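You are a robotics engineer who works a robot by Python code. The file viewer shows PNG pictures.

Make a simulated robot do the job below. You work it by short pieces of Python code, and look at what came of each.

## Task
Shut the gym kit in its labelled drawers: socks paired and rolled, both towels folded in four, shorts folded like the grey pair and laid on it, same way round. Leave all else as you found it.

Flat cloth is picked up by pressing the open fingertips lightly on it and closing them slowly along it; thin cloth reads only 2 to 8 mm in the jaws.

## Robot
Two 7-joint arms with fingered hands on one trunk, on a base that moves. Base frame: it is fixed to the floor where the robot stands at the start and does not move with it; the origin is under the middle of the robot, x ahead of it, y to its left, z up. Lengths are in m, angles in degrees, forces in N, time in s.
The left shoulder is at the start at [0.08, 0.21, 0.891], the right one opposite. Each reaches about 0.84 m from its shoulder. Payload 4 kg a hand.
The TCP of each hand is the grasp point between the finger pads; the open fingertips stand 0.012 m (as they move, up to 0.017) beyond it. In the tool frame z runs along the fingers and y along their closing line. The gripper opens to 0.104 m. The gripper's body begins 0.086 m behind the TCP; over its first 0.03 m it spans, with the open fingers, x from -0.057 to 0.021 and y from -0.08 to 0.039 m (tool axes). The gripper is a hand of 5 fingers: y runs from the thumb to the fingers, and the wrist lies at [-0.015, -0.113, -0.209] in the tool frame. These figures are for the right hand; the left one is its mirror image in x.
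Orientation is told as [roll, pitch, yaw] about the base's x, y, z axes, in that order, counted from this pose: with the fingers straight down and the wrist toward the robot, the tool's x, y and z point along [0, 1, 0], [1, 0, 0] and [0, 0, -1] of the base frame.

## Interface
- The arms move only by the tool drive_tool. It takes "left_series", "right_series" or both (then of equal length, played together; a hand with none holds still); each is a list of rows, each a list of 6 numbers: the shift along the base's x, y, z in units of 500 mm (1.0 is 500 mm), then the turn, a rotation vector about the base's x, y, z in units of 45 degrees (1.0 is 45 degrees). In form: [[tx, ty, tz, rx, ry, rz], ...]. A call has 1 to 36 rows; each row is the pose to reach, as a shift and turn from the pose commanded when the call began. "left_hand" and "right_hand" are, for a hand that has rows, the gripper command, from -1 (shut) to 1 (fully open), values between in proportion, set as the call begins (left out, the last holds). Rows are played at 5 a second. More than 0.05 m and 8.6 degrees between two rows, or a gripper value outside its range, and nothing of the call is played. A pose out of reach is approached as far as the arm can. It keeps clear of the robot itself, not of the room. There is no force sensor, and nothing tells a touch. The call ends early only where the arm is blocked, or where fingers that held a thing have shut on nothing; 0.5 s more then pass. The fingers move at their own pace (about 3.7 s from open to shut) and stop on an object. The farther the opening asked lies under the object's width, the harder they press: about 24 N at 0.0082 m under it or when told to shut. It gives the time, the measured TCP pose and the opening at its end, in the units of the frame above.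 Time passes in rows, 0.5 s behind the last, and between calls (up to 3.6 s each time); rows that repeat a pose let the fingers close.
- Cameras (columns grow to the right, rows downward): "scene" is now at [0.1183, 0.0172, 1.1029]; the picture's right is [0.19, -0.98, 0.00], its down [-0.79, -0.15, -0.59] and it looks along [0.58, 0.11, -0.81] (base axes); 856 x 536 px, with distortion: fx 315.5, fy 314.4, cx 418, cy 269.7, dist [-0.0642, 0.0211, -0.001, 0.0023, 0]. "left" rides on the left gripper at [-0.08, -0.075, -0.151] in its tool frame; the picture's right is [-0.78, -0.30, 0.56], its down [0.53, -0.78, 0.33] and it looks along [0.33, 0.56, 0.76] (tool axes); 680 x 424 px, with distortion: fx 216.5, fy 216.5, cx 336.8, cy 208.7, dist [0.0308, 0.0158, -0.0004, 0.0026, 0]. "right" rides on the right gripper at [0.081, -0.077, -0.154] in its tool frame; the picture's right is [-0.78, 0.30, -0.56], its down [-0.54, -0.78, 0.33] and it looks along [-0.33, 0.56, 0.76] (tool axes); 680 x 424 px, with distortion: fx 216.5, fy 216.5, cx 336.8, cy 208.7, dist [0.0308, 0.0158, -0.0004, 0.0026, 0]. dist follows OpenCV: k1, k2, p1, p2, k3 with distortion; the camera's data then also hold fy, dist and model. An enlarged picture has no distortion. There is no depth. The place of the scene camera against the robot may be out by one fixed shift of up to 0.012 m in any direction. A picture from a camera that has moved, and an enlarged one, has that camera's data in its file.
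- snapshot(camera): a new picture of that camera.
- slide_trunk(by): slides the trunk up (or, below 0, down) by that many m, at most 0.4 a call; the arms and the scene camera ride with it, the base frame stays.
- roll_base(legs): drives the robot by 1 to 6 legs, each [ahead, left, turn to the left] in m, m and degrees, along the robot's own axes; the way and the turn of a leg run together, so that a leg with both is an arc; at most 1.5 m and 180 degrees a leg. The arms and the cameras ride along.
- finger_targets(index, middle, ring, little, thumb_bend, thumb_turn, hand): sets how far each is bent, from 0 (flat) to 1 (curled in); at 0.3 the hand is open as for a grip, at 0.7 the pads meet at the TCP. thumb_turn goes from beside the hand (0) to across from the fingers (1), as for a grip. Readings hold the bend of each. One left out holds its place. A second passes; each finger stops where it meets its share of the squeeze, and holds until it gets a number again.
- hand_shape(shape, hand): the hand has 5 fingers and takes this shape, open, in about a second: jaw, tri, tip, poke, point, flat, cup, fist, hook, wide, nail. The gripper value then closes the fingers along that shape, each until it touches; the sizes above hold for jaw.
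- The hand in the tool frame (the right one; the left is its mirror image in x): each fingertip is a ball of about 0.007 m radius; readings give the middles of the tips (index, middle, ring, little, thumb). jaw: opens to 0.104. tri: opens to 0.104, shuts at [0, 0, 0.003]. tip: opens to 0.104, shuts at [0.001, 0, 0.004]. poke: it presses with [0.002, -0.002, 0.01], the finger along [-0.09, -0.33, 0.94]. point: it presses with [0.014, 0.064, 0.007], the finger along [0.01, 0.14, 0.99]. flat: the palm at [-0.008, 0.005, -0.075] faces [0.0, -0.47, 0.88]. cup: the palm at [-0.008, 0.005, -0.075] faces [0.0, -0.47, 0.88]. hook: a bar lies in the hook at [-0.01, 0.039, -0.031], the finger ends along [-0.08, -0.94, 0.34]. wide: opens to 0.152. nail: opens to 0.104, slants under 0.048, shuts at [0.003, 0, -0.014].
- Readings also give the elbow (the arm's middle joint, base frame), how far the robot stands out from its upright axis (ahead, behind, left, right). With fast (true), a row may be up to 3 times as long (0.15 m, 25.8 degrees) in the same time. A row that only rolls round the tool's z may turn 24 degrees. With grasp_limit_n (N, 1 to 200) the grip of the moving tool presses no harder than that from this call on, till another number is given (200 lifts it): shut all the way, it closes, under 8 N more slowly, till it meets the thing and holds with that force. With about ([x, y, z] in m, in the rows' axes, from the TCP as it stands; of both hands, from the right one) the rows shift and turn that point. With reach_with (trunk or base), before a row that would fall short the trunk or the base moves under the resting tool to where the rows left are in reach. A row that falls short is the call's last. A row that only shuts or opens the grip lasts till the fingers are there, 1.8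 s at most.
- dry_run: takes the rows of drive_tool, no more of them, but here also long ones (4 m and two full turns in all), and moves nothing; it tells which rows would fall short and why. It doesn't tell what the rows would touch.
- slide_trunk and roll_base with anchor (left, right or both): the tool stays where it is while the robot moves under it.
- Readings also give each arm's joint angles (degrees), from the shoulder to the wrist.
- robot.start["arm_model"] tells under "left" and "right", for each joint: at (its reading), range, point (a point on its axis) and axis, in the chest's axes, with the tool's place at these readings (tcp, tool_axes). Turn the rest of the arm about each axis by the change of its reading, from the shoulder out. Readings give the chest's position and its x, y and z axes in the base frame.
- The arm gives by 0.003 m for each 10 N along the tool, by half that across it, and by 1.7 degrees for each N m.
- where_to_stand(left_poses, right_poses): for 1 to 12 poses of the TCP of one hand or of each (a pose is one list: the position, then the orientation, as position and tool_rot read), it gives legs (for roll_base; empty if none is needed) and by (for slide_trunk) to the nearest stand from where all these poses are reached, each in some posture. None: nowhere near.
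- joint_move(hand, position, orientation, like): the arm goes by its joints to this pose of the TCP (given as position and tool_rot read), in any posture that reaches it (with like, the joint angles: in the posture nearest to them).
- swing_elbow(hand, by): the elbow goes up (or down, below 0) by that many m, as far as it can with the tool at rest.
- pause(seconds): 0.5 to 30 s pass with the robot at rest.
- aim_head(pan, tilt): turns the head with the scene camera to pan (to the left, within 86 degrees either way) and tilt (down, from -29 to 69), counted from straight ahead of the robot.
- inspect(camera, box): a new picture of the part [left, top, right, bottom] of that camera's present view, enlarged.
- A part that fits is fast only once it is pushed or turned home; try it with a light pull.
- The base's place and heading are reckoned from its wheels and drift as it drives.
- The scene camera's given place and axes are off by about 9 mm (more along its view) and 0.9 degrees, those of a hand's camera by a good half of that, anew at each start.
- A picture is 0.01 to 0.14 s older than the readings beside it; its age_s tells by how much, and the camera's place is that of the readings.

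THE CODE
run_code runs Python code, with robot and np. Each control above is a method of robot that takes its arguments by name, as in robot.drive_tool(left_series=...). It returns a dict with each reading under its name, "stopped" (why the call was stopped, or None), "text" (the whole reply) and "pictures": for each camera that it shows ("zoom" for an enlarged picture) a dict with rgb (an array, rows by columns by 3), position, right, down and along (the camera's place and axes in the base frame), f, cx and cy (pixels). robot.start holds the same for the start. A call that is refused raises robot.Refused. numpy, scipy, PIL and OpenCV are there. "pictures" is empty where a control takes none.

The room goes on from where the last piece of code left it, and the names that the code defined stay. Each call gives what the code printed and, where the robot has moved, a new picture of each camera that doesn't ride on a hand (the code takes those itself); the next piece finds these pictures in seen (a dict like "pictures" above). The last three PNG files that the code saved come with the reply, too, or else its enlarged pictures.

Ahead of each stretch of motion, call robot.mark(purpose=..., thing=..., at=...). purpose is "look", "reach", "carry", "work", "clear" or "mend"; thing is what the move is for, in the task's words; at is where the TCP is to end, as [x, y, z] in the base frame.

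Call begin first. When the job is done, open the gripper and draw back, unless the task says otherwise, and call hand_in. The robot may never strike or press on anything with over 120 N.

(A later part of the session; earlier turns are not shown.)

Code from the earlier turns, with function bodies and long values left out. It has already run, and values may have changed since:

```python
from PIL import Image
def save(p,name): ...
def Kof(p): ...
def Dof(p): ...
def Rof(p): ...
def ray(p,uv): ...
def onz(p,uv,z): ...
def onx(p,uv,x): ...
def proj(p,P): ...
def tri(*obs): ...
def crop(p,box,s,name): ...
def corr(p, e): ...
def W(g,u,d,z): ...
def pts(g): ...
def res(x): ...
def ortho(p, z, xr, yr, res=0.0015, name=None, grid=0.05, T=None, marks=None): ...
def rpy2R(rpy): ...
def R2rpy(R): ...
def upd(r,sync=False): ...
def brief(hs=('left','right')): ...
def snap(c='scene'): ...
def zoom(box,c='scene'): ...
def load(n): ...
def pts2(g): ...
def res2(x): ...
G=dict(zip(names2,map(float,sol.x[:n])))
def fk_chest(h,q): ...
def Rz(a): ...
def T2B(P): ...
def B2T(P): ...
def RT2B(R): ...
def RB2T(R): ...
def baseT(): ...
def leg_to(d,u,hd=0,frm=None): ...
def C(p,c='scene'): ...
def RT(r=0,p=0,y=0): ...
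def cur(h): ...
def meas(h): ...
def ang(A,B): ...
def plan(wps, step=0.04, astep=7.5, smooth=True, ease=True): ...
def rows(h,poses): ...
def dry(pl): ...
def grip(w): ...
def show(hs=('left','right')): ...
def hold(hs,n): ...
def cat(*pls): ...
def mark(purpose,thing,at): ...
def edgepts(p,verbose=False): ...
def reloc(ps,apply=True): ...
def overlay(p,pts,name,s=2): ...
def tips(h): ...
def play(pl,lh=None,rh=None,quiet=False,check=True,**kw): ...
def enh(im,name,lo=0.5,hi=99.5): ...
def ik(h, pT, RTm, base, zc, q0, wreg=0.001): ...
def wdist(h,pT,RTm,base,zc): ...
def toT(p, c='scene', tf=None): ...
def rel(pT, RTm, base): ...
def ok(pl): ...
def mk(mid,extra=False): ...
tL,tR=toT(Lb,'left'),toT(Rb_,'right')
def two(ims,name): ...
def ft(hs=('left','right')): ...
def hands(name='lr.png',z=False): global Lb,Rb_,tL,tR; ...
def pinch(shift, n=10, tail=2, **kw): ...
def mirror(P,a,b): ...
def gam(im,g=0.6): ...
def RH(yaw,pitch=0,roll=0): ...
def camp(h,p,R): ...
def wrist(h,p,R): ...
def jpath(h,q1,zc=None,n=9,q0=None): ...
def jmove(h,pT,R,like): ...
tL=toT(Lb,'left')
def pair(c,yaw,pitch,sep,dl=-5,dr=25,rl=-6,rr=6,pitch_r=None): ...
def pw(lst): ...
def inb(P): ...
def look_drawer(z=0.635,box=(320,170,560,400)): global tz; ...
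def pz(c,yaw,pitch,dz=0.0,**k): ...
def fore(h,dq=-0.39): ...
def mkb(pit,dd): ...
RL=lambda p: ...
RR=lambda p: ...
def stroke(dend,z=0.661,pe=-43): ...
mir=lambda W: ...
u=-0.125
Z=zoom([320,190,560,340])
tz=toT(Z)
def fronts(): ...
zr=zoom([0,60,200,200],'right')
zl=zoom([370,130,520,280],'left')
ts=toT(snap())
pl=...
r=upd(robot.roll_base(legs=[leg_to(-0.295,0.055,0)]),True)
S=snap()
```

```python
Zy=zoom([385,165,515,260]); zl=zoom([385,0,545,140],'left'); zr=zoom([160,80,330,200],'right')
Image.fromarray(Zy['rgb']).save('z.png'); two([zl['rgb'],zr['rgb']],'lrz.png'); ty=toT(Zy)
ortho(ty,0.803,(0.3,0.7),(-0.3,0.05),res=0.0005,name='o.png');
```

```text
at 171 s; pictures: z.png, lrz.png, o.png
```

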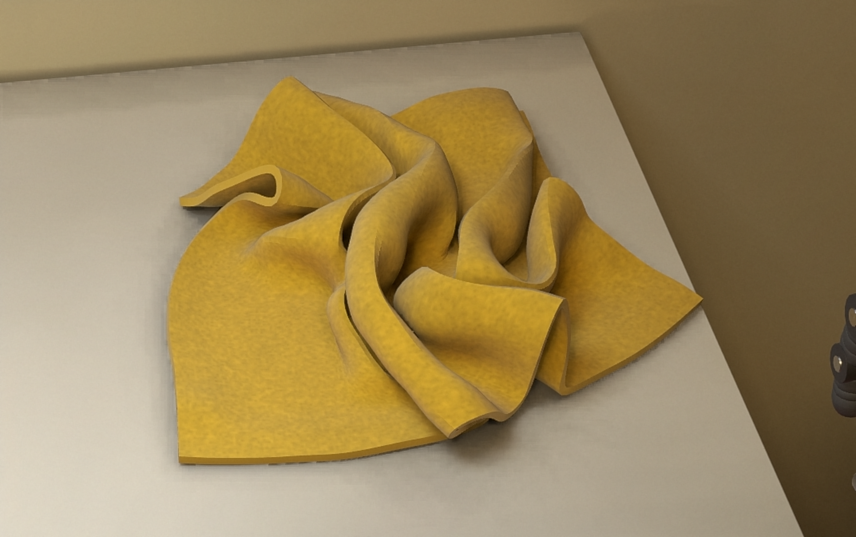

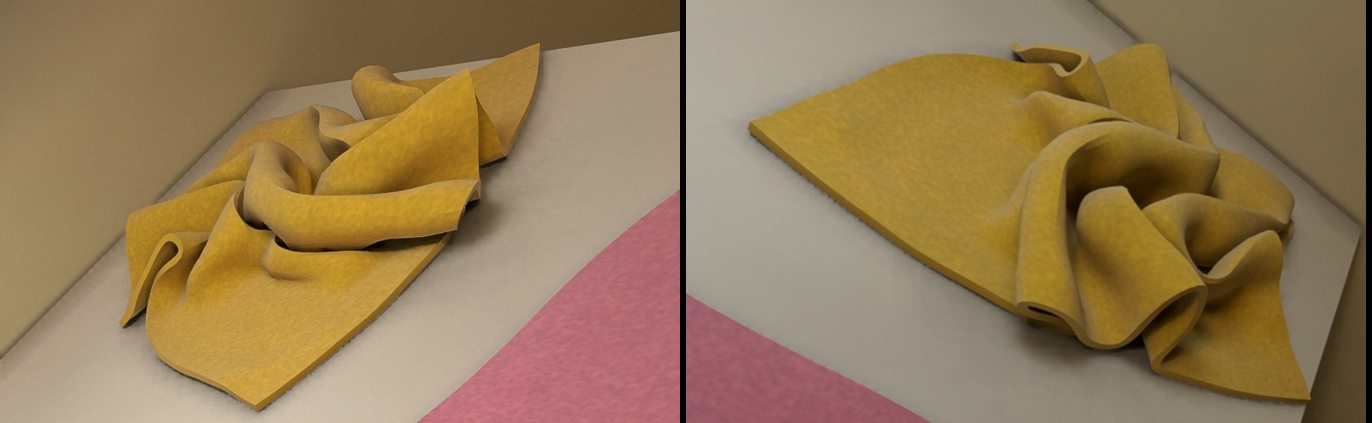

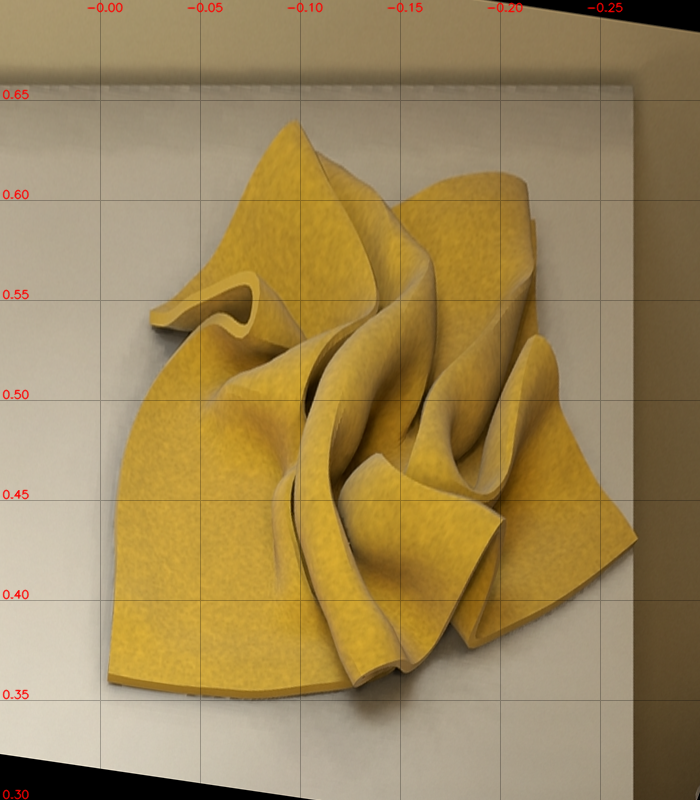

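```python
Rl=RH(-22,-1,-5); Rr=RH(3,-1,0)
gl=np.array([0.397,-0.031,0.812]); gr=np.array([0.437,-0.227,0.812])
print(camp('left',gl,Rl),camp('right',gr,Rr))
pl=plan({'left':[(gl+[-0.03,0.02,0.075],RH(-22,-4,-5)),(gl+[-0.003,0.002,0.025],Rl,0.025),(gl,Rl,0.01)],
         'right':[(gr+[-0.04,-0.012,0.085],RH(3,-4,0)),(gr+[-0.002,-0.002,0.035],Rr,0.025),(gr,Rr,0.01)]}); print(ok(pl))
mark('reach','yellow towel',gr)
play(pl,lh=0.044,rh=0.04); ft(); hands(z=True)
```

```text
[ 0.2991 -0.0631  0.969 ] [ 0.3542 -0.1502  0.9627]
16 rows: every row is in reach
MSG ["left joints allow a turn about the tool's z of: [10.0, -30.0]", "right joints allow a turn about the tool's z of: [60.0, -20.0]"]
left t 174.4 T [ 0.3979 -0.0322  0.8146] [ -4.8  -1.1 -22.1] err mm [ 0.9 -1.2  2.6] w 0.0437 q [-12.2, 76.3, -97.3, 21.9, 84.5, -36.5, 18.6] elbowT [0.073 0.224 1.101] chest z 1.1696
right t 174.4 T [ 0.4375 -0.2276  0.8151] [ 0.2 -1.5  2.9] err mm [ 0.5 -0.6  3.1] w 0.04 q [11.1, 58.1, -3.6, 33.7, 12.5, -54.2, -15.1] elbowT [ 0.022 -0.202  0.994] chest z 1.1696
left tips [[0.4223, -0.0489, 0.8118], [0.4276, -0.0327, 0.8105], [0.4345, -0.0181, 0.8133], [0.4433, -0.0053, 0.8233], [0.3705, -0.0221, 0.8108]] bend [0.53, 0.54, 0.53, 0.53, 0.54, 1.0]
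right tips [[0.4645, -0.2198, 0.8121], [0.465, -0.2366, 0.8126], [0.4668, -0.2537, 0.8159], [0.4695, -0.2692, 0.8276], [0.4093, -0.2299, 0.8105]] bend [0.55, 0.55, 0.54, 0.54, 0.55, 1.0]
at 174 s; pictures: scene, lr.png, lrz.png
```

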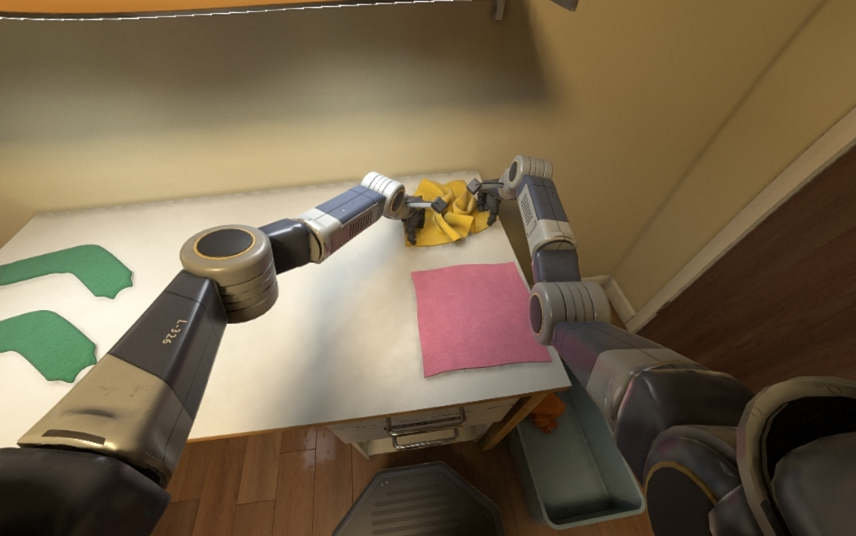

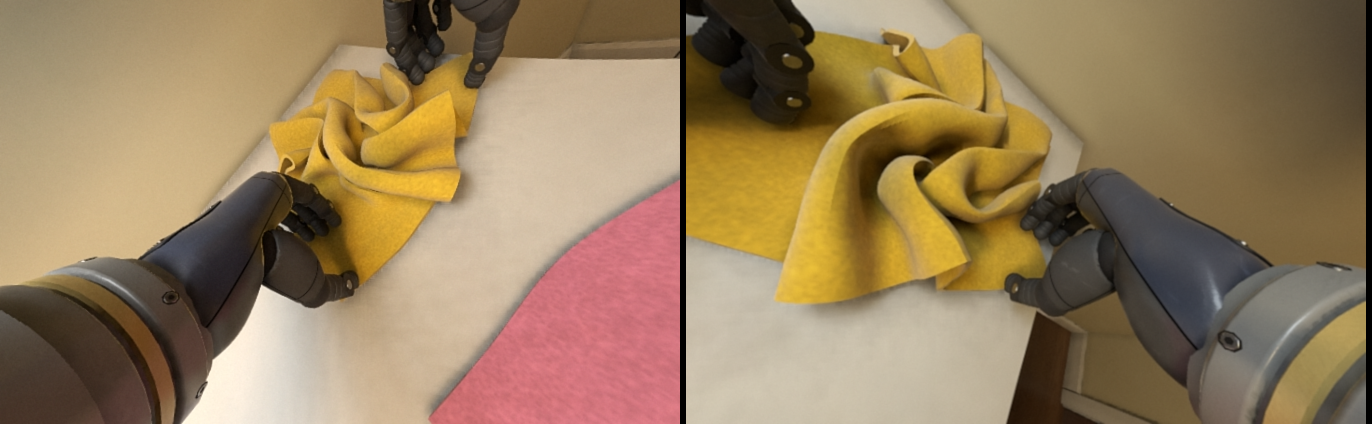

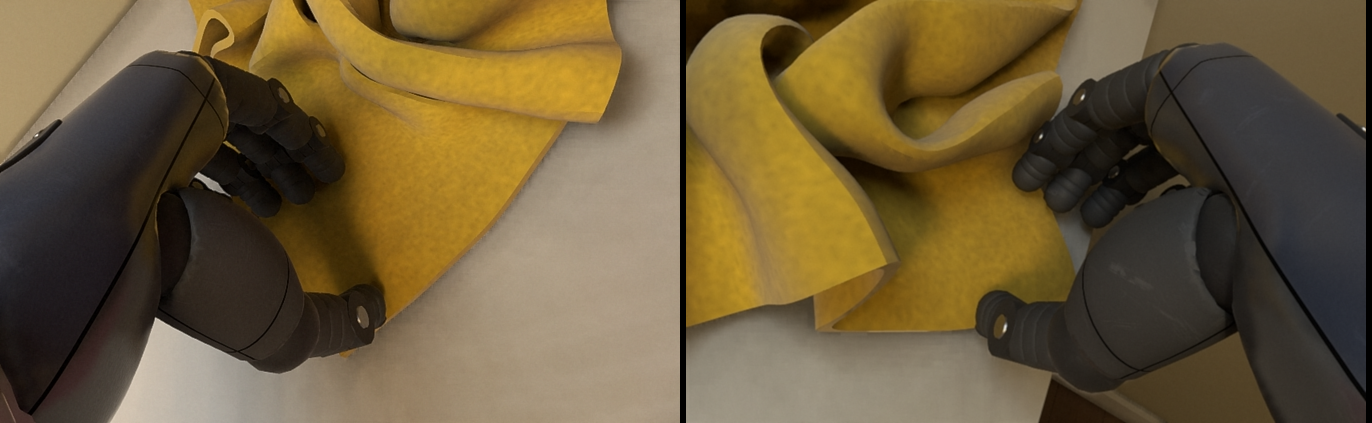

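```python
pl={'left':[(gl+np.array([-0.004,0.001,0])*min(1,(i+1)/8),Rl) for i in range(10)],'right':[(gr+np.array([0,0.002,-0.0005])*min(1,(i+1)/8),RH(3,0.5,0)) for i in range(10)]}
play(pl,lh=0,rh=0); ft()
mark('carry','yellow towel',[0.39,0.0,0.89])
play(plan({'left':[([0.375,-0.015,0.89],RH(-24,-8,-5))],'right':[([0.415,-0.225,0.89],RH(-2,-8,0))]},step=0.02)); hands(z=True)
```

```text
MSG ["left joints allow a turn about the tool's z of: [10.0, -40.0]", "right joints allow a turn about the tool's z of: [60.0, -20.0]"]
left t 176.8 T [ 0.3948 -0.0309  0.8152] [ -4.7  -1.2 -22.1] err mm [ 1.8 -0.9  3.2] w 0.0 q [-11.0, 76.6, -98.2, 24.5, 83.2, -36.4, 20.8] elbowT [0.074 0.23  1.103] chest z 1.1695
right t 176.8 T [ 0.4377 -0.226   0.8148] [0.1 0.3 2.9] err mm [ 0.7 -1.   3.3] w 0.0 q [10.8, 60.0, -3.8, 30.8, 12.1, -54.8, -14.5] elbowT [ 0.027 -0.202  1.002] chest z 1.1695
left tips [[0.3984, -0.04, 0.811], [0.4054, -0.0245, 0.8104], [0.4065, -0.0074, 0.8121], [0.4118, 0.009, 0.8237], [0.3856, -0.0293, 0.812]] bend [0.68, 0.7, 0.71, 0.72, 0.7, 1.0]
right tips [[0.4408, -0.2183, 0.8105], [0.4442, -0.2363, 0.8099], [0.4397, -0.2531, 0.8145], [0.4423, -0.2689, 0.8264], [0.4247, -0.2276, 0.8103]] bend [0.69, 0.7, 0.72, 0.72, 0.68, 1.0]
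MSG ["left joints allow a turn about the tool's z of: [10.0, -70.0]", "right joints allow a turn about the tool's z of: [90.0, -60.0]"]
left t 178.5 T [ 0.3752 -0.0156  0.8896] [ -5.   -7.9 -24. ] err mm [ 0.2 -0.6 -0.4] w 0.0 q [3.8, 85.8, -103.9, 53.1, 70.5, -35.3, 41.4] elbowT [0.081 0.306 1.153] chest z 1.1703
right t 178.5 T [ 0.4147 -0.2257  0.8895] [-0.  -8.1 -2.1] err mm [-0.3 -0.7 -0.5] w 0.0 q [11.3, 50.2, -3.8, 59.7, 7.6, -64.7, -6.1] elbowT [-0.005 -0.198  0.963] chest z 1.1703
at 179 s; pictures: scene, lr.png, lrz.png
```

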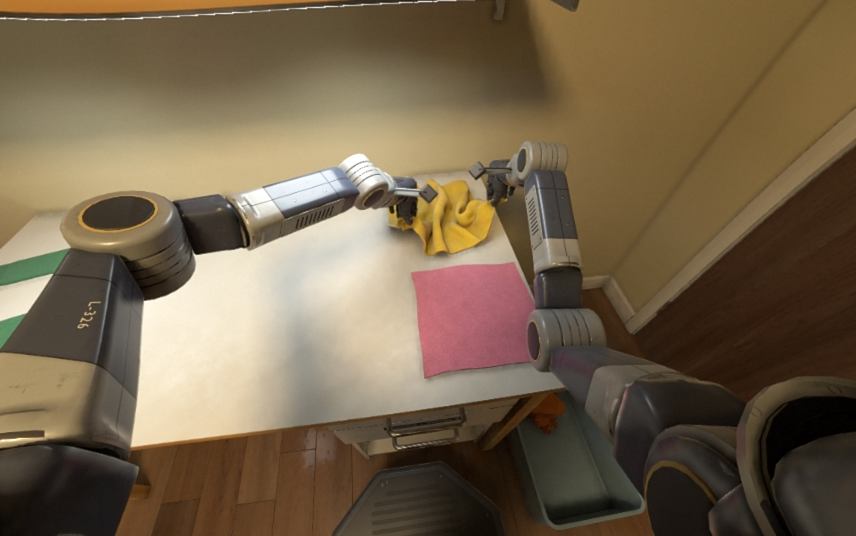

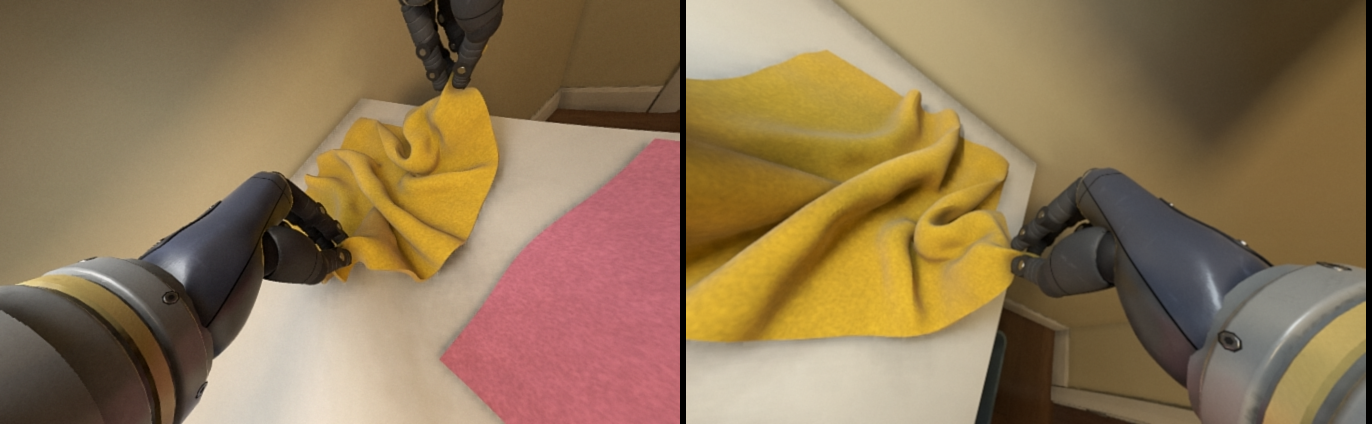

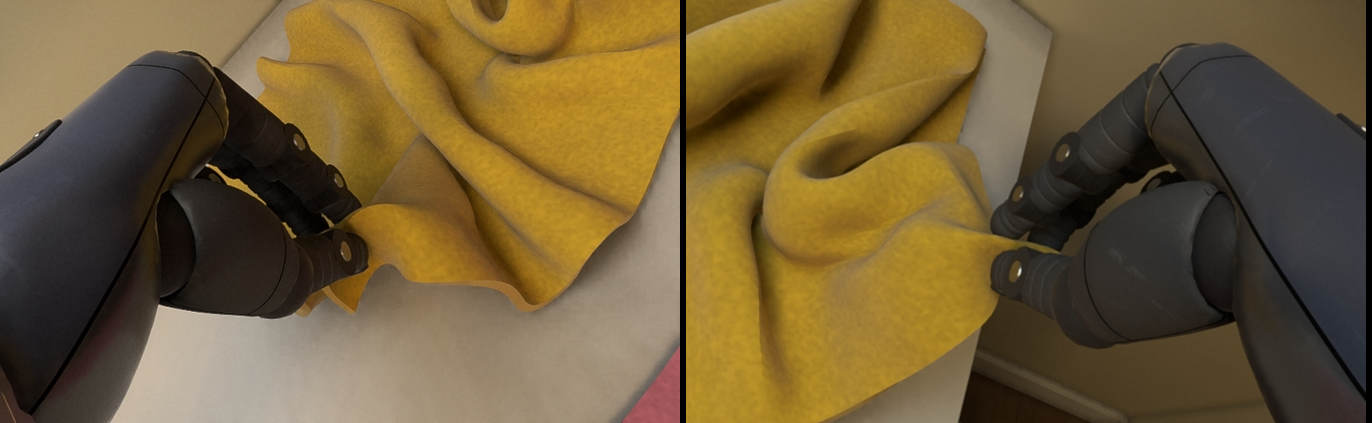

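```python
pl=plan({'left':[([0.37,0.09,0.99],RH(-25,-25,-3)),([0.29,0.24,1.11],RH(-22,-40,0)),([0.20,0.40,1.15],RH(-15,-42,0))],
         'right':[([0.39,-0.20,0.99],RH(-5,-25,0)),([0.30,-0.10,1.11],RH(-8,-40,0)),([0.20,0.04,1.15],RH(-5,-42,0))]},step=0.035); print(ok(pl))
mark('carry','yellow towel',[0.2,0.40,1.15])
play(pl); upd(robot.aim_head(pan=22,tilt=48)); hands()
```

```text
17 rows: every row is in reach
MSG ["left joints allow a turn about the tool's z of: [150.0, -80.0]", "right joints allow a turn about the tool's z of: [140.0, -190.0]"]
left t 184.6 T [0.2003 0.4005 1.1497] [ -0.1 -41.8 -15. ] err mm [ 0.3  0.5 -0.3] w 0.0 q [72.8, 50.9, -32.4, 113.9, 71.0, -71.2, -9.4] elbowT [-0.161  0.482  0.969] chest z 1.171
right t 184.6 T [0.1995 0.0405 1.15  ] [  0.1 -41.9  -5. ] err mm [-0.5  0.5  0. ] w 0.0 q [-24.8, 47.1, -24.5, 117.0, -39.2, -99.5, 25.9] elbowT [-0.026 -0.073  0.954] chest z 1.171
at 186 s; pictures: scene, lr.png
```

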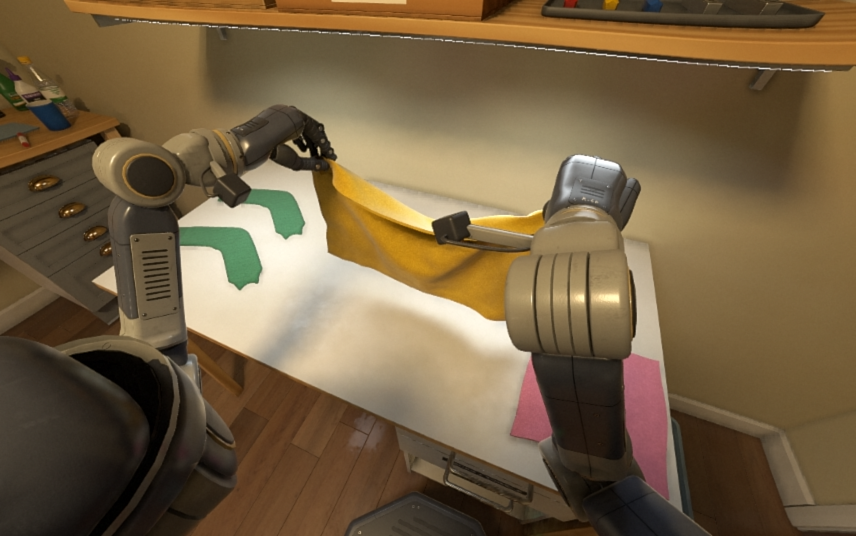

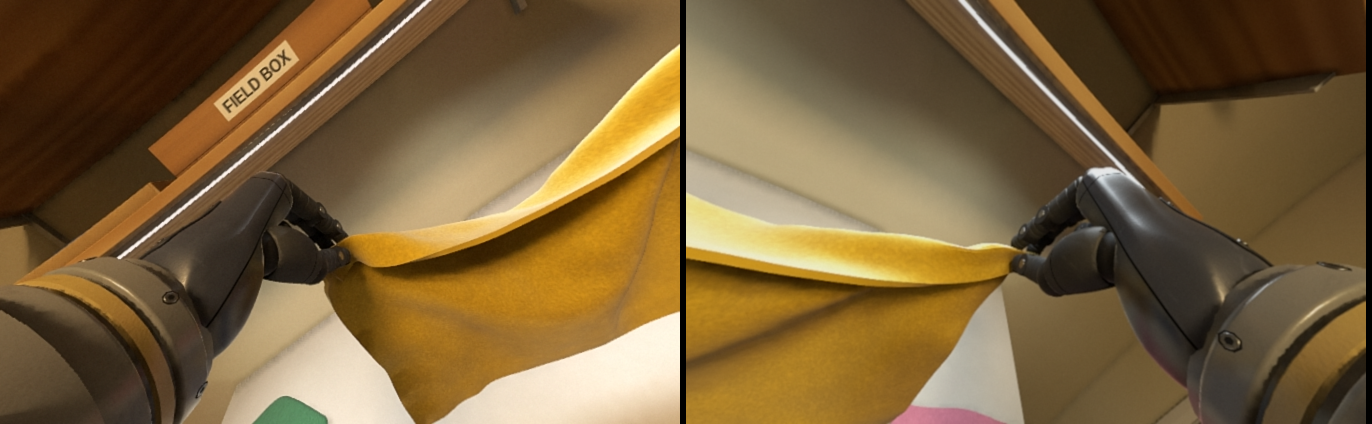

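```python
Z=zoom([290,130,570,340]); tz=toT(Z); save(Z,'z.png')
ts=toT(snap())
print('BL',tri((ts,(328,253)),(tL,(420,426))))
for uv in [(328,253),(380,275),(430,294),(490,320),(505,321)]: print(uv,onx(ts,uv,0.2).round(3))
for uv in [(335,190),(380,220),(432,238),(500,247)]: print('top',uv,onx(ts,uv,0.18).round(3))
```

```text
BL (array([0.2076, 0.4583, 0.9113]), [0.0004, 0.0004])
(328, 253) [0.2   0.451 0.92 ]
(380, 275) [0.2   0.327 0.9  ]
(430, 294) [0.2   0.215 0.889]
(490, 320) [0.2   0.088 0.866]
(505, 321) [0.2   0.06  0.878]
top (335, 190) [0.18  0.377 1.108]
top (380, 220) [0.18  0.299 1.069]
top (432, 238) [0.18  0.208 1.059]
top (500, 247) [0.18  0.103 1.076]
at 188 s; pictures: z.png
```

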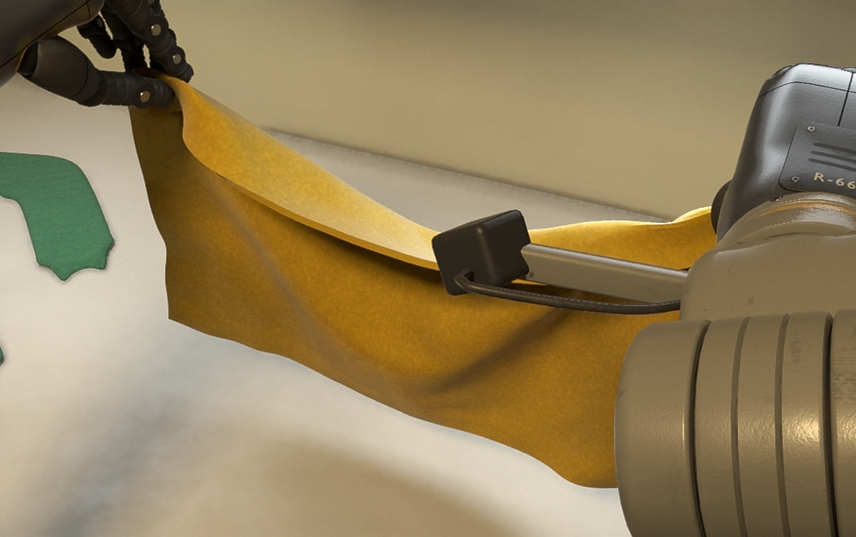

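```python
def yy(d,z,p,sep=0.38,uc=0.29,yl=-20,yr=-12): return (([d,uc+sep/2,z],RH(yl,p,0)),([d,uc-sep/2,z],RH(yr,p,0)))
l1=[yy(0.14,1.085,-38)]
l2=[yy(0.155,1.045,-35),yy(0.23,0.975,-28),yy(0.315,0.91,-22)]
l3=[yy(0.28,0.865,-18),yy(0.23,0.84,-10),yy(0.205,0.824,-3)]
print(ok(plan(pw(l1+l2+l3),step=0.03)))
mark('work','yellow towel',l1[0][0][0])
play(plan(pw(l1),step=0.02)); hands(); ts=toT(snap())
```

```text
19 rows: every row is in reach
MSG ["left joints allow a turn about the tool's z of: [160.0, -170.0]", "right joints allow a turn about the tool's z of: [140.0, -210.0]"]
left t 190.0 T [0.1398 0.4803 1.0846] [  0. -38. -20.] err mm [-0.2  0.3 -0.4] w 0.0 q [85.9, 43.8, -29.7, 104.1, 87.7, -82.2, -34.0] elbowT [-0.212  0.462  0.942] chest z 1.1707
right t 190.0 T [0.1398 0.0997 1.0847] [ -0.5 -38.  -11.8] err mm [-0.2 -0.3 -0.3] w 0.0 q [-46.3, 39.3, -21.8, 109.2, -61.5, -105.0, 36.9] elbowT [-0.091 -0.031  0.927] chest z 1.1707
at 191 s; pictures: scene, lr.png
```

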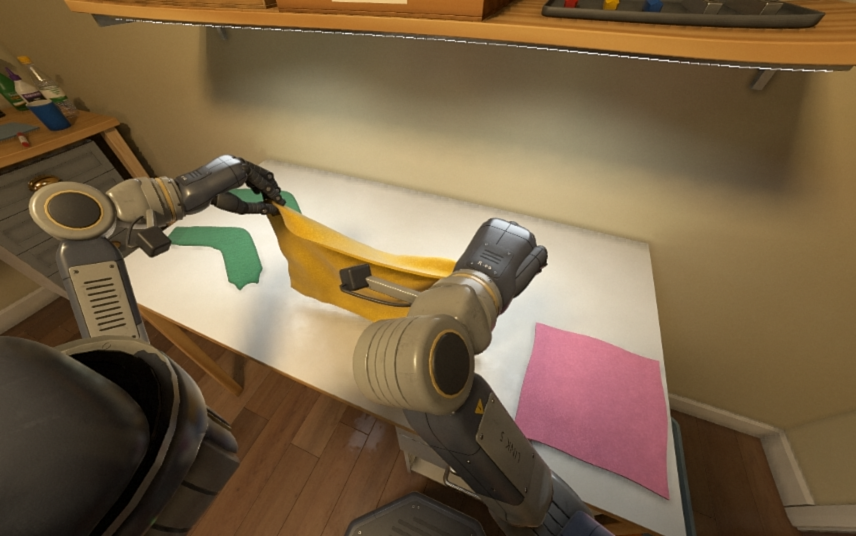

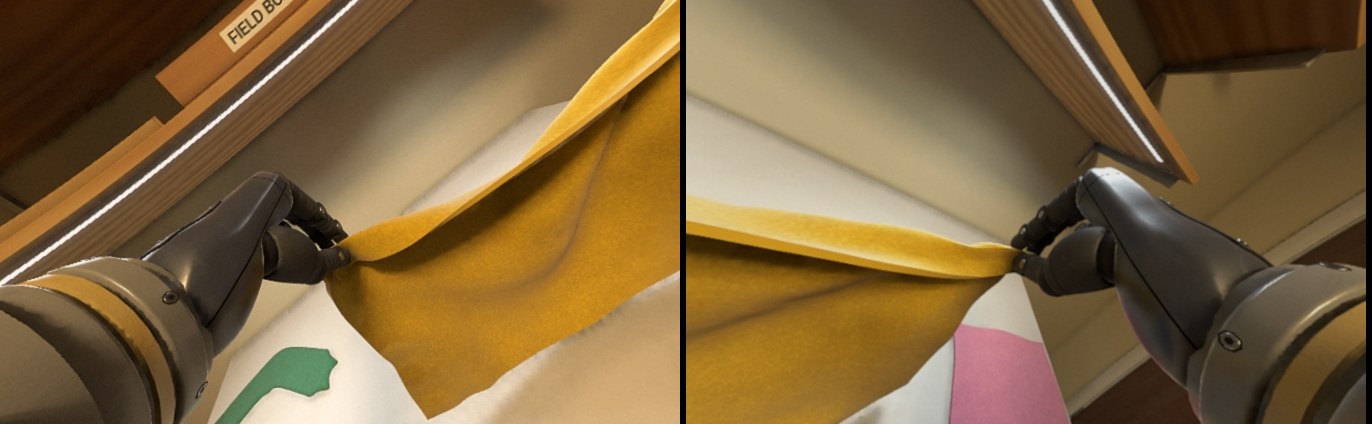

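```python
print(tri((ts,(291,286)),(tL,(428,419))), onx(tR,(222,383),0.14))
l2=[yy(0.162,1.045,-35,0.388),yy(0.24,0.975,-28,0.39),yy(0.325,0.915,-22,0.39)]
play(plan(pw(l2),step=0.02)); hands(); S=snap(); ts=toT(S)
ortho(ts,0.803,(0.0,0.45),(-0.05,0.65),res=0.0007,name='o.png');
```

```text
(array([0.1378, 0.5313, 0.8437]), [0.0016, 0.0016]) [0.14   0.0924 0.8743]
MSG ["left joints allow a turn about the tool's z of: [60.0, -180.0]", "right joints allow a turn about the tool's z of: [80.0, -160.0]"]
left t 195.4 T [0.3251 0.4852 0.9145] [  0.  -21.9 -20.3] err mm [ 0.1  0.2 -0.5] w 0.0 q [58.8, 51.1, -39.6, 64.9, 71.5, -61.9, -46.9] elbowT [-0.112  0.465  0.969] chest z 1.1697
right t 195.4 T [0.3242 0.0947 0.9146] [ -0.1 -22.  -11.9] err mm [-0.8 -0.3 -0.4] w 0.0 q [-31.6, 40.8, -9.1, 73.1, -38.9, -74.3, 49.6] elbowT [-0.062 -0.06   0.93 ] chest z 1.1697
at 195 s; pictures: scene, lr.png, o.png
```

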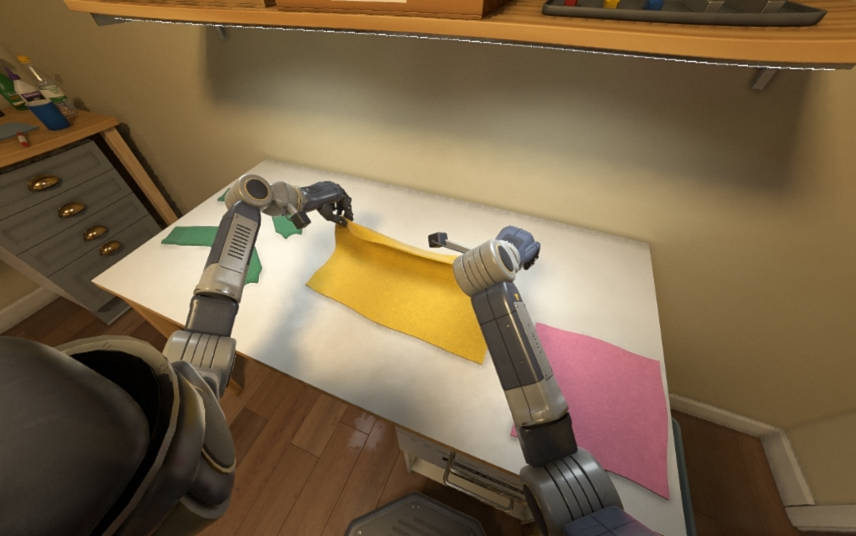

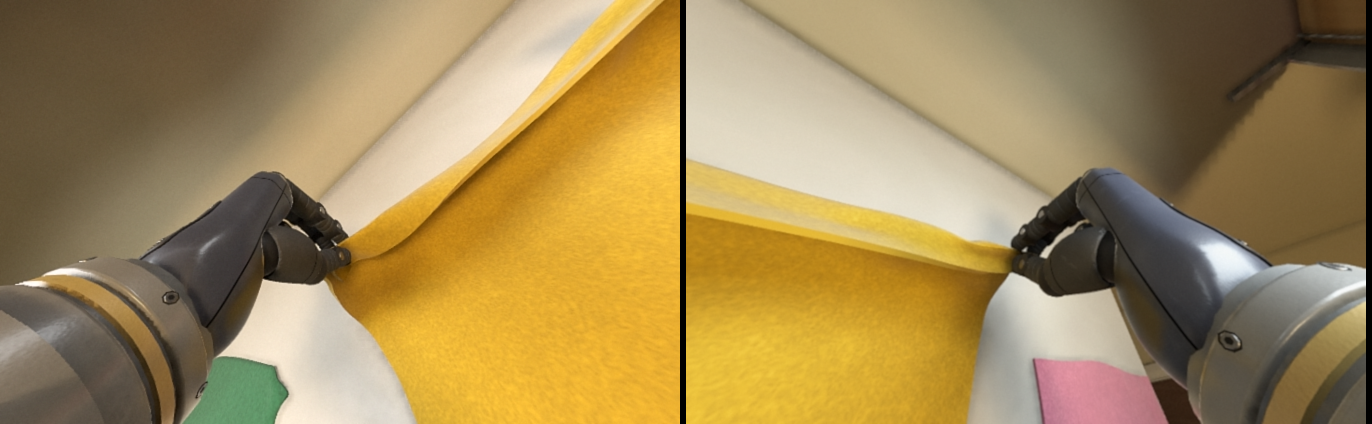

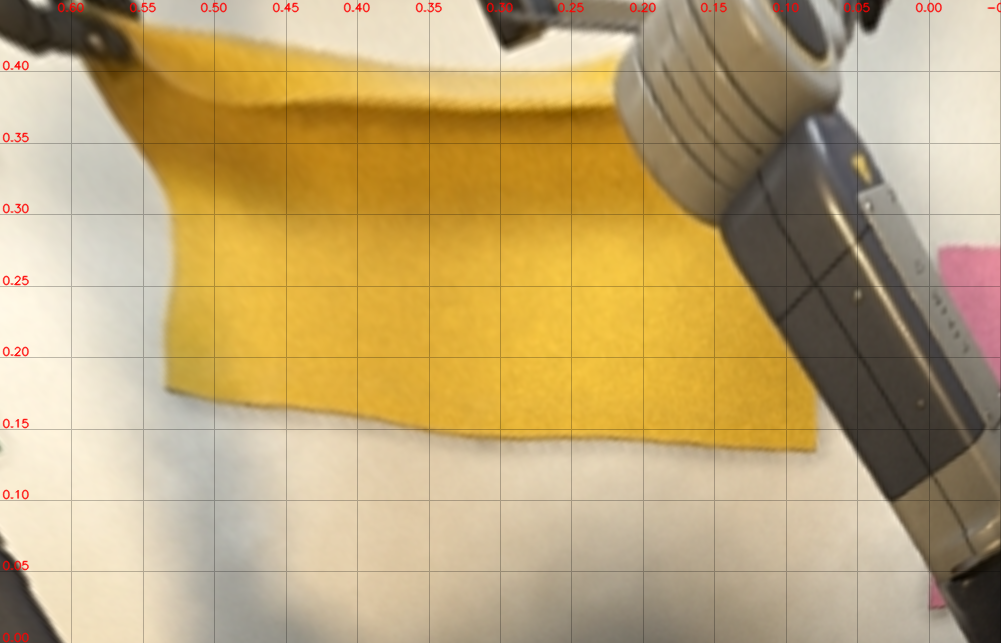

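```python
Rl=RH(-27,-1.5,-3); Rr=RH(-32,-1.5,0)
el=np.array([0.236,0.491,0.8185]); er=np.array([0.184,0.098,0.8185])
pl=plan({'left':[([0.30,0.487,0.875],RH(-23,-17,-1)),([0.255,0.49,0.845],RH(-26,-8,-2)),(el,Rl,0.012)],
         'right':[([0.28,0.096,0.885],RH(-19,-17,0)),([0.21,0.097,0.85],RH(-28,-8,0)),(er,Rr,0.012)]},step=0.02,astep=4); print(ok(pl))
play(pl); ft()
def spread(ws,n=8,keep='fingers',dz=0.0):
    pl={}
    for h,w in ws.items():
        p,R=cur(h); s=-R[:,1]*w/2*(1 if keep=='fingers' else -1 if keep=='thumb' else 0); s[2]=dz
        pl[h]=[(p+s*(i+1)/n,R) for i in range(n)]
    play(pl,lh=ws.get('left'),rh=ws.get('right'))
hands('lr0.png'); ortho(toT(snap()),0.805,(0.0,0.45),(-0.05,0.65),res=0.0007,name='o.png');
```

```text
12 rows: every row is in reach
MSG ["left joints allow a turn about the tool's z of: [60.0, -180.0]", "right joints allow a turn about the tool's z of: [100.0, -230.0]"]
left t 198.4 T [0.2359 0.4913 0.8204] [ -2.8  -1.5 -27.2] err mm [-0.1  0.3  1.9] w 0.0 q [64.5, 48.6, -48.1, 64.0, 65.2, -75.5, -49.5] elbowT [-0.136  0.468  0.962] chest z 1.1708
right t 198.4 T [0.1827 0.0978 0.8192] [ -0.   -1.4 -32.1] err mm [-1.3 -0.2  0.7] w 0.0 q [-43.6, 32.0, -3.7, 77.8, -36.1, -99.0, 69.5] elbowT [-0.114 -0.055  0.906] chest z 1.1708
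left tips [[0.2393, 0.4836, 0.815], [0.2475, 0.4969, 0.8152], [0.2481, 0.5157, 0.8193], [0.2563, 0.5293, 0.8303], [0.2281, 0.4944, 0.8162]] bend [0.67, 0.7, 0.72, 0.72, 0.7, 1.0]
right tips [[0.1893, 0.1011, 0.8141], [0.1831, 0.0844, 0.8137], [0.1676, 0.0748, 0.8192], [0.1617, 0.0603, 0.831], [0.1724, 0.1022, 0.8147]] bend [0.68, 0.69, 0.72, 0.72, 0.69, 1.0]
at 198 s; pictures: scene, lr0.png, o.png
```

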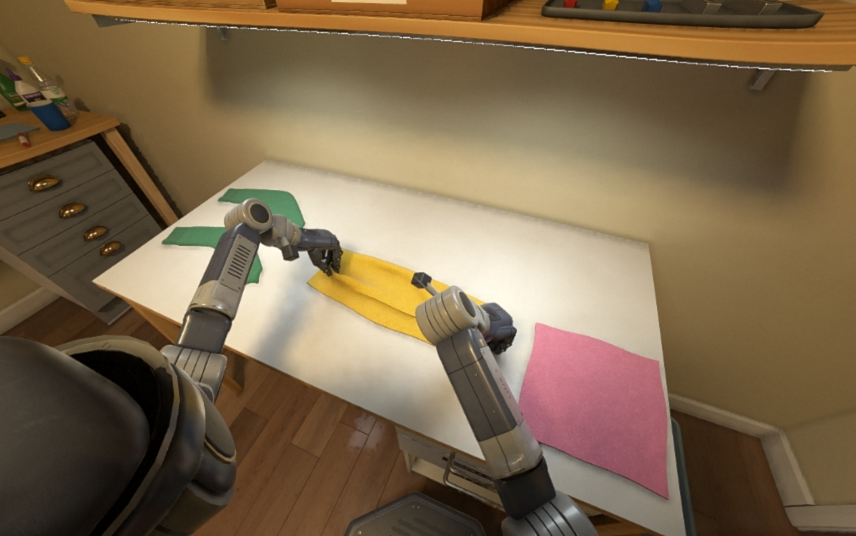

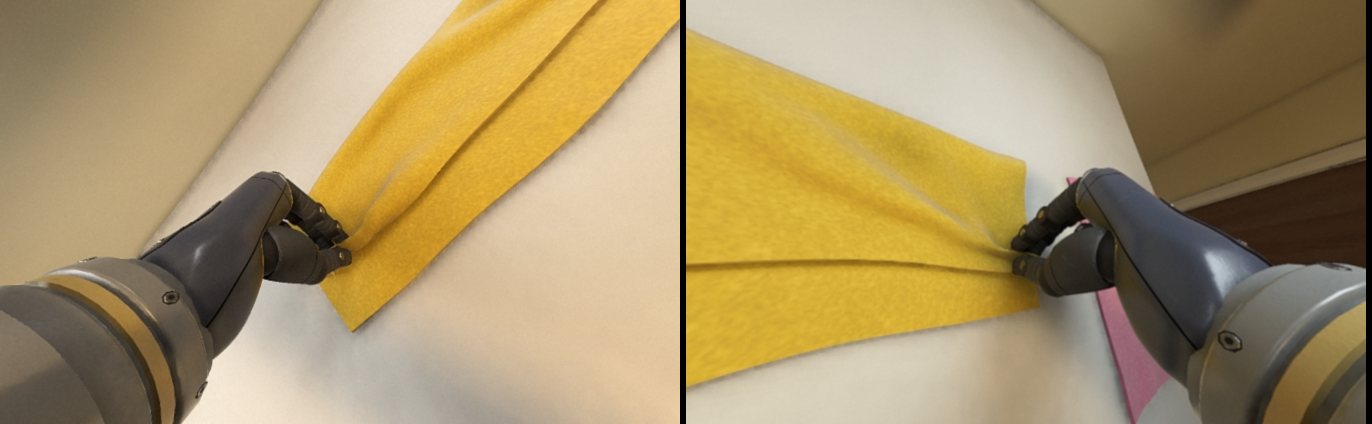

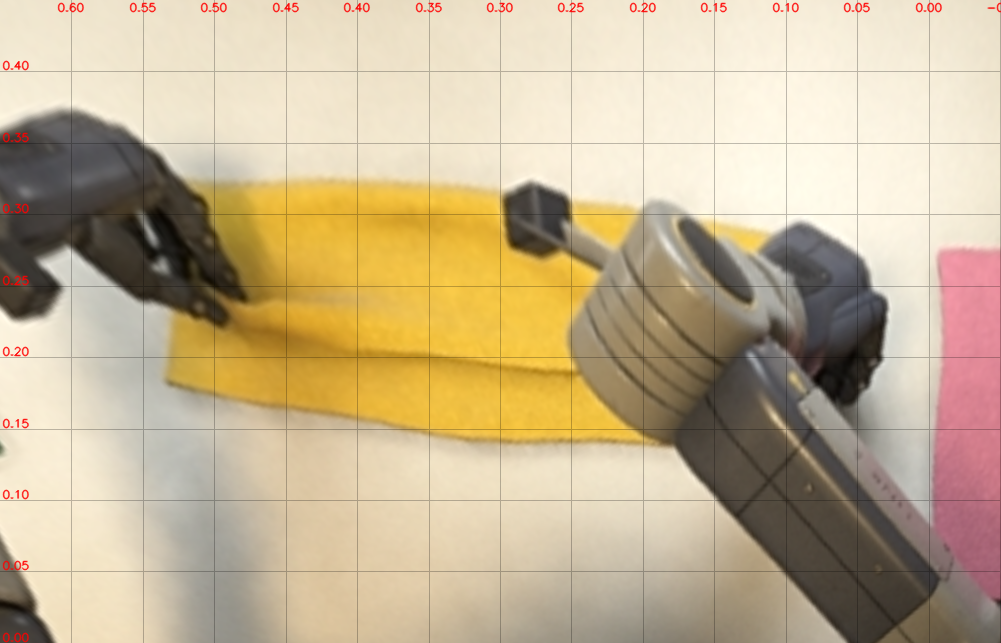

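```python
spread({'left':0.046,'right':0.042},n=8,dz=-0.0005); hands('lr0.png')
pl_,_=cur('left'); pr_,_=cur('right')
mark('clear','yellow towel',pl_+[0,0,0.06])
play(plan({'left':[(pl_+[0,0,0.025],None,0.012),(pl_+[-0.01,-0.03,0.075],RH(-22,-8))],'right':[(pr_+[0,0,0.025],None,0.012),(pr_+[-0.005,-0.12,0.08],RH(-15,-8))]}))
hands(); ortho(toT(snap()),0.807,(0.0,0.45),(-0.05,0.65),res=0.0007,name='o.png');
```

```text
MSG ["left joints allow a turn about the tool's z of: [70.0, -200.0]", "right joints allow a turn about the tool's z of: [110.0, -240.0]"]
left t 201.2 T [0.2152 0.5017 0.818 ] [ -2.9  -1.5 -27.1] err mm [-0.3  0.2 -0. ] w 0.0459 q [68.8, 47.4, -49.6, 66.6, 66.0, -76.8, -50.8] elbowT [-0.154  0.471  0.958] chest z 1.1707
right t 201.2 T [0.1662 0.109  0.8177] [ -0.1  -1.3 -32.1] err mm [-0.  -0.2 -0.3] w 0.0433 q [-45.8, 31.4, -4.4, 78.6, -36.4, -100.9, 71.6] elbowT [-0.119 -0.054  0.904] chest z 1.1707
MSG ["left joints allow a turn about the tool's z of: [140.0, -120.0]", "right joints allow a turn about the tool's z of: [170.0, -250.0]"]
left t 203.1 T [0.206  0.4721 0.8928] [ -0.1  -8.2 -21.9] err mm [ 0.5  0.6 -0.2] w 0.0452 q [73.7, 43.3, -47.2, 86.6, 62.3, -79.4, -37.7] elbowT [-0.176  0.46   0.943] chest z 1.1707
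right t 203.1 T [ 0.1615 -0.0108  0.8978] [  0.   -7.8 -14.8] err mm [ 0.3  0.1 -0.2] w 0.0425 q [-31.4, 17.9, -3.5, 112.9, -31.7, -97.0, 36.1] elbowT [-0.154 -0.116  0.879] chest z 1.1707
at 203 s; pictures: scene, lr0.png, lr.png, o.png
```

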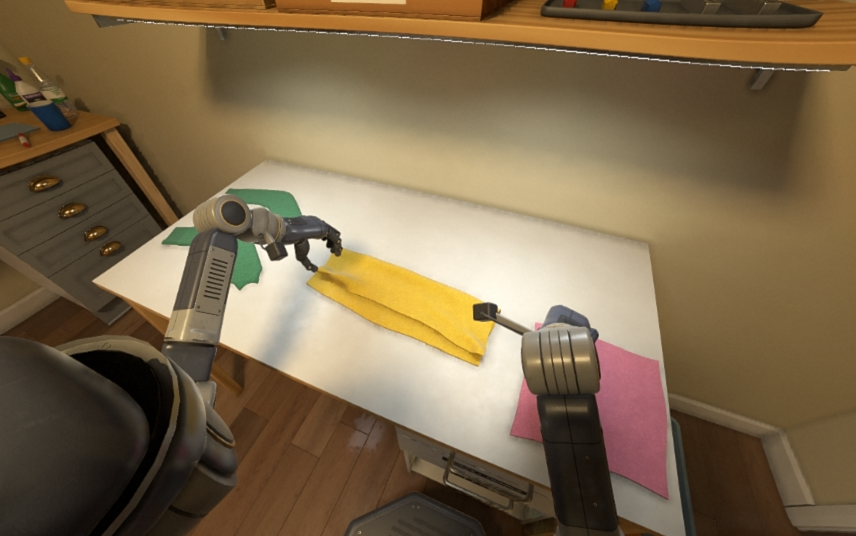

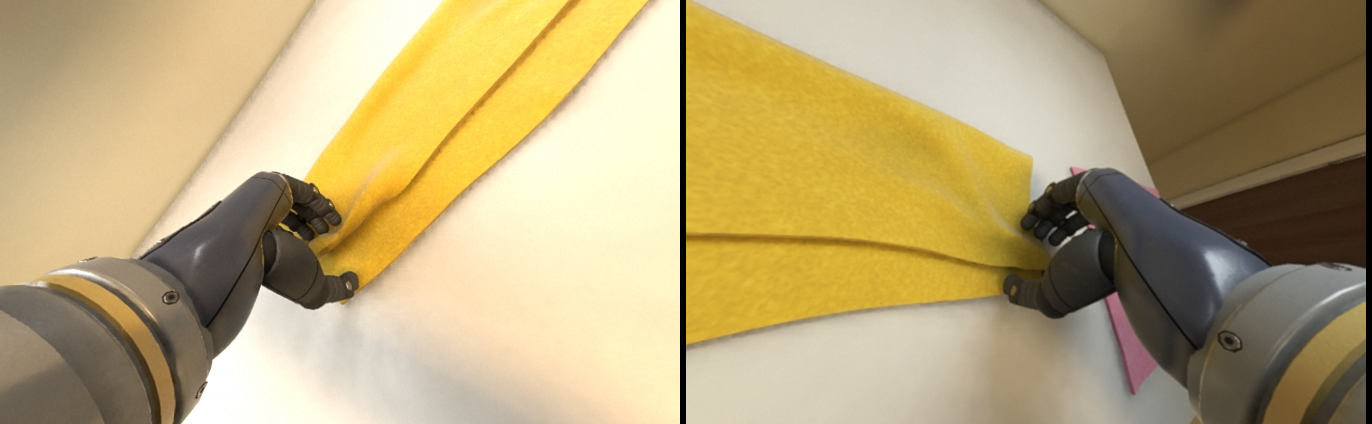

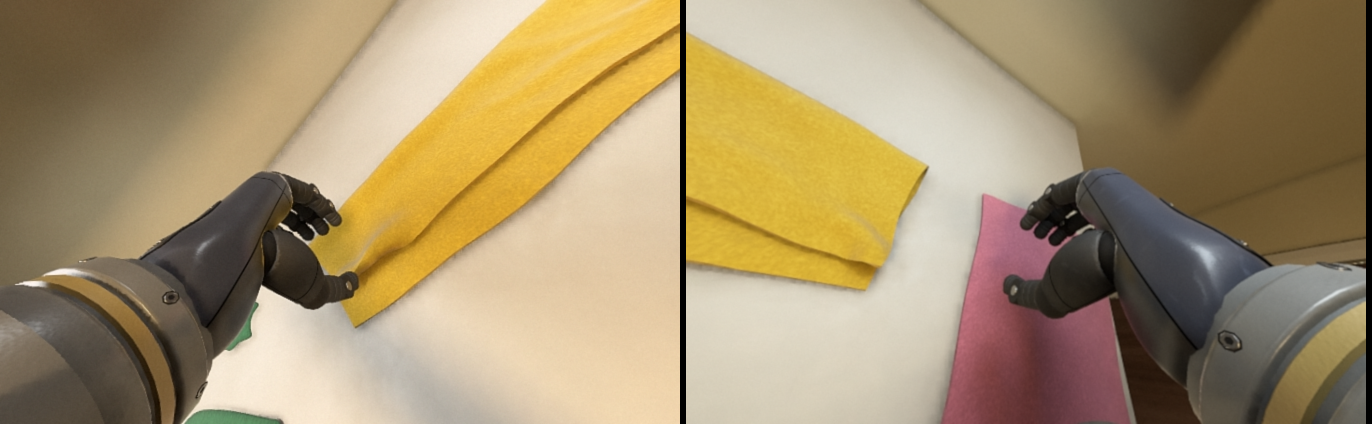

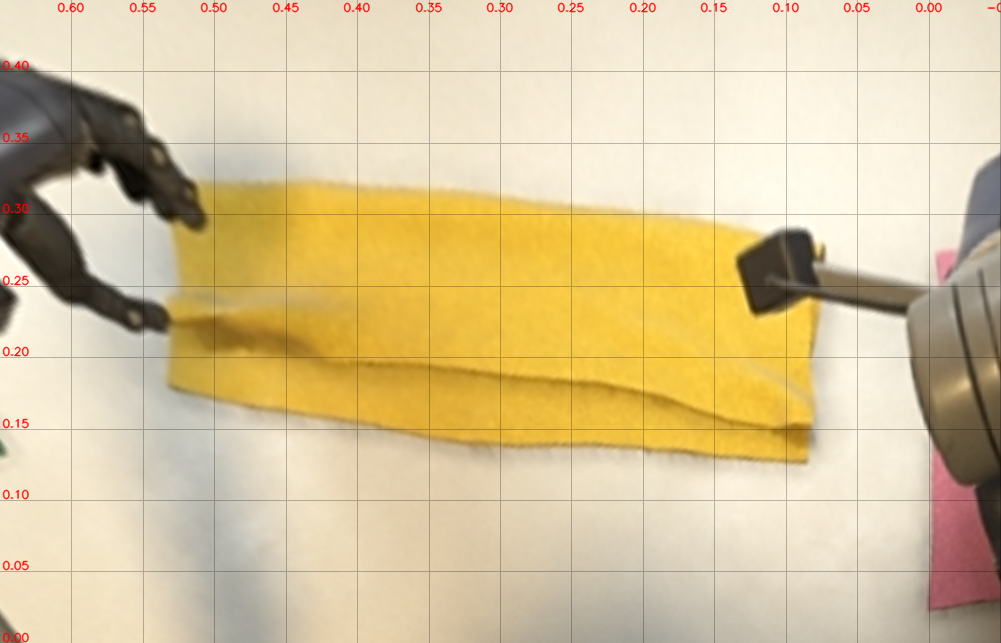

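```python
Z1_=zoom([295,240,385,310]); zr=zoom([120,150,260,300],'right'); zl=zoom([320,180,480,335],'left')
Image.fromarray(Z1_['rgb']).save('z.png'); two([zl['rgb'],zr['rgb']],'lrz.png')
```

```text
at 203 s; pictures: z.png, lrz.png
```

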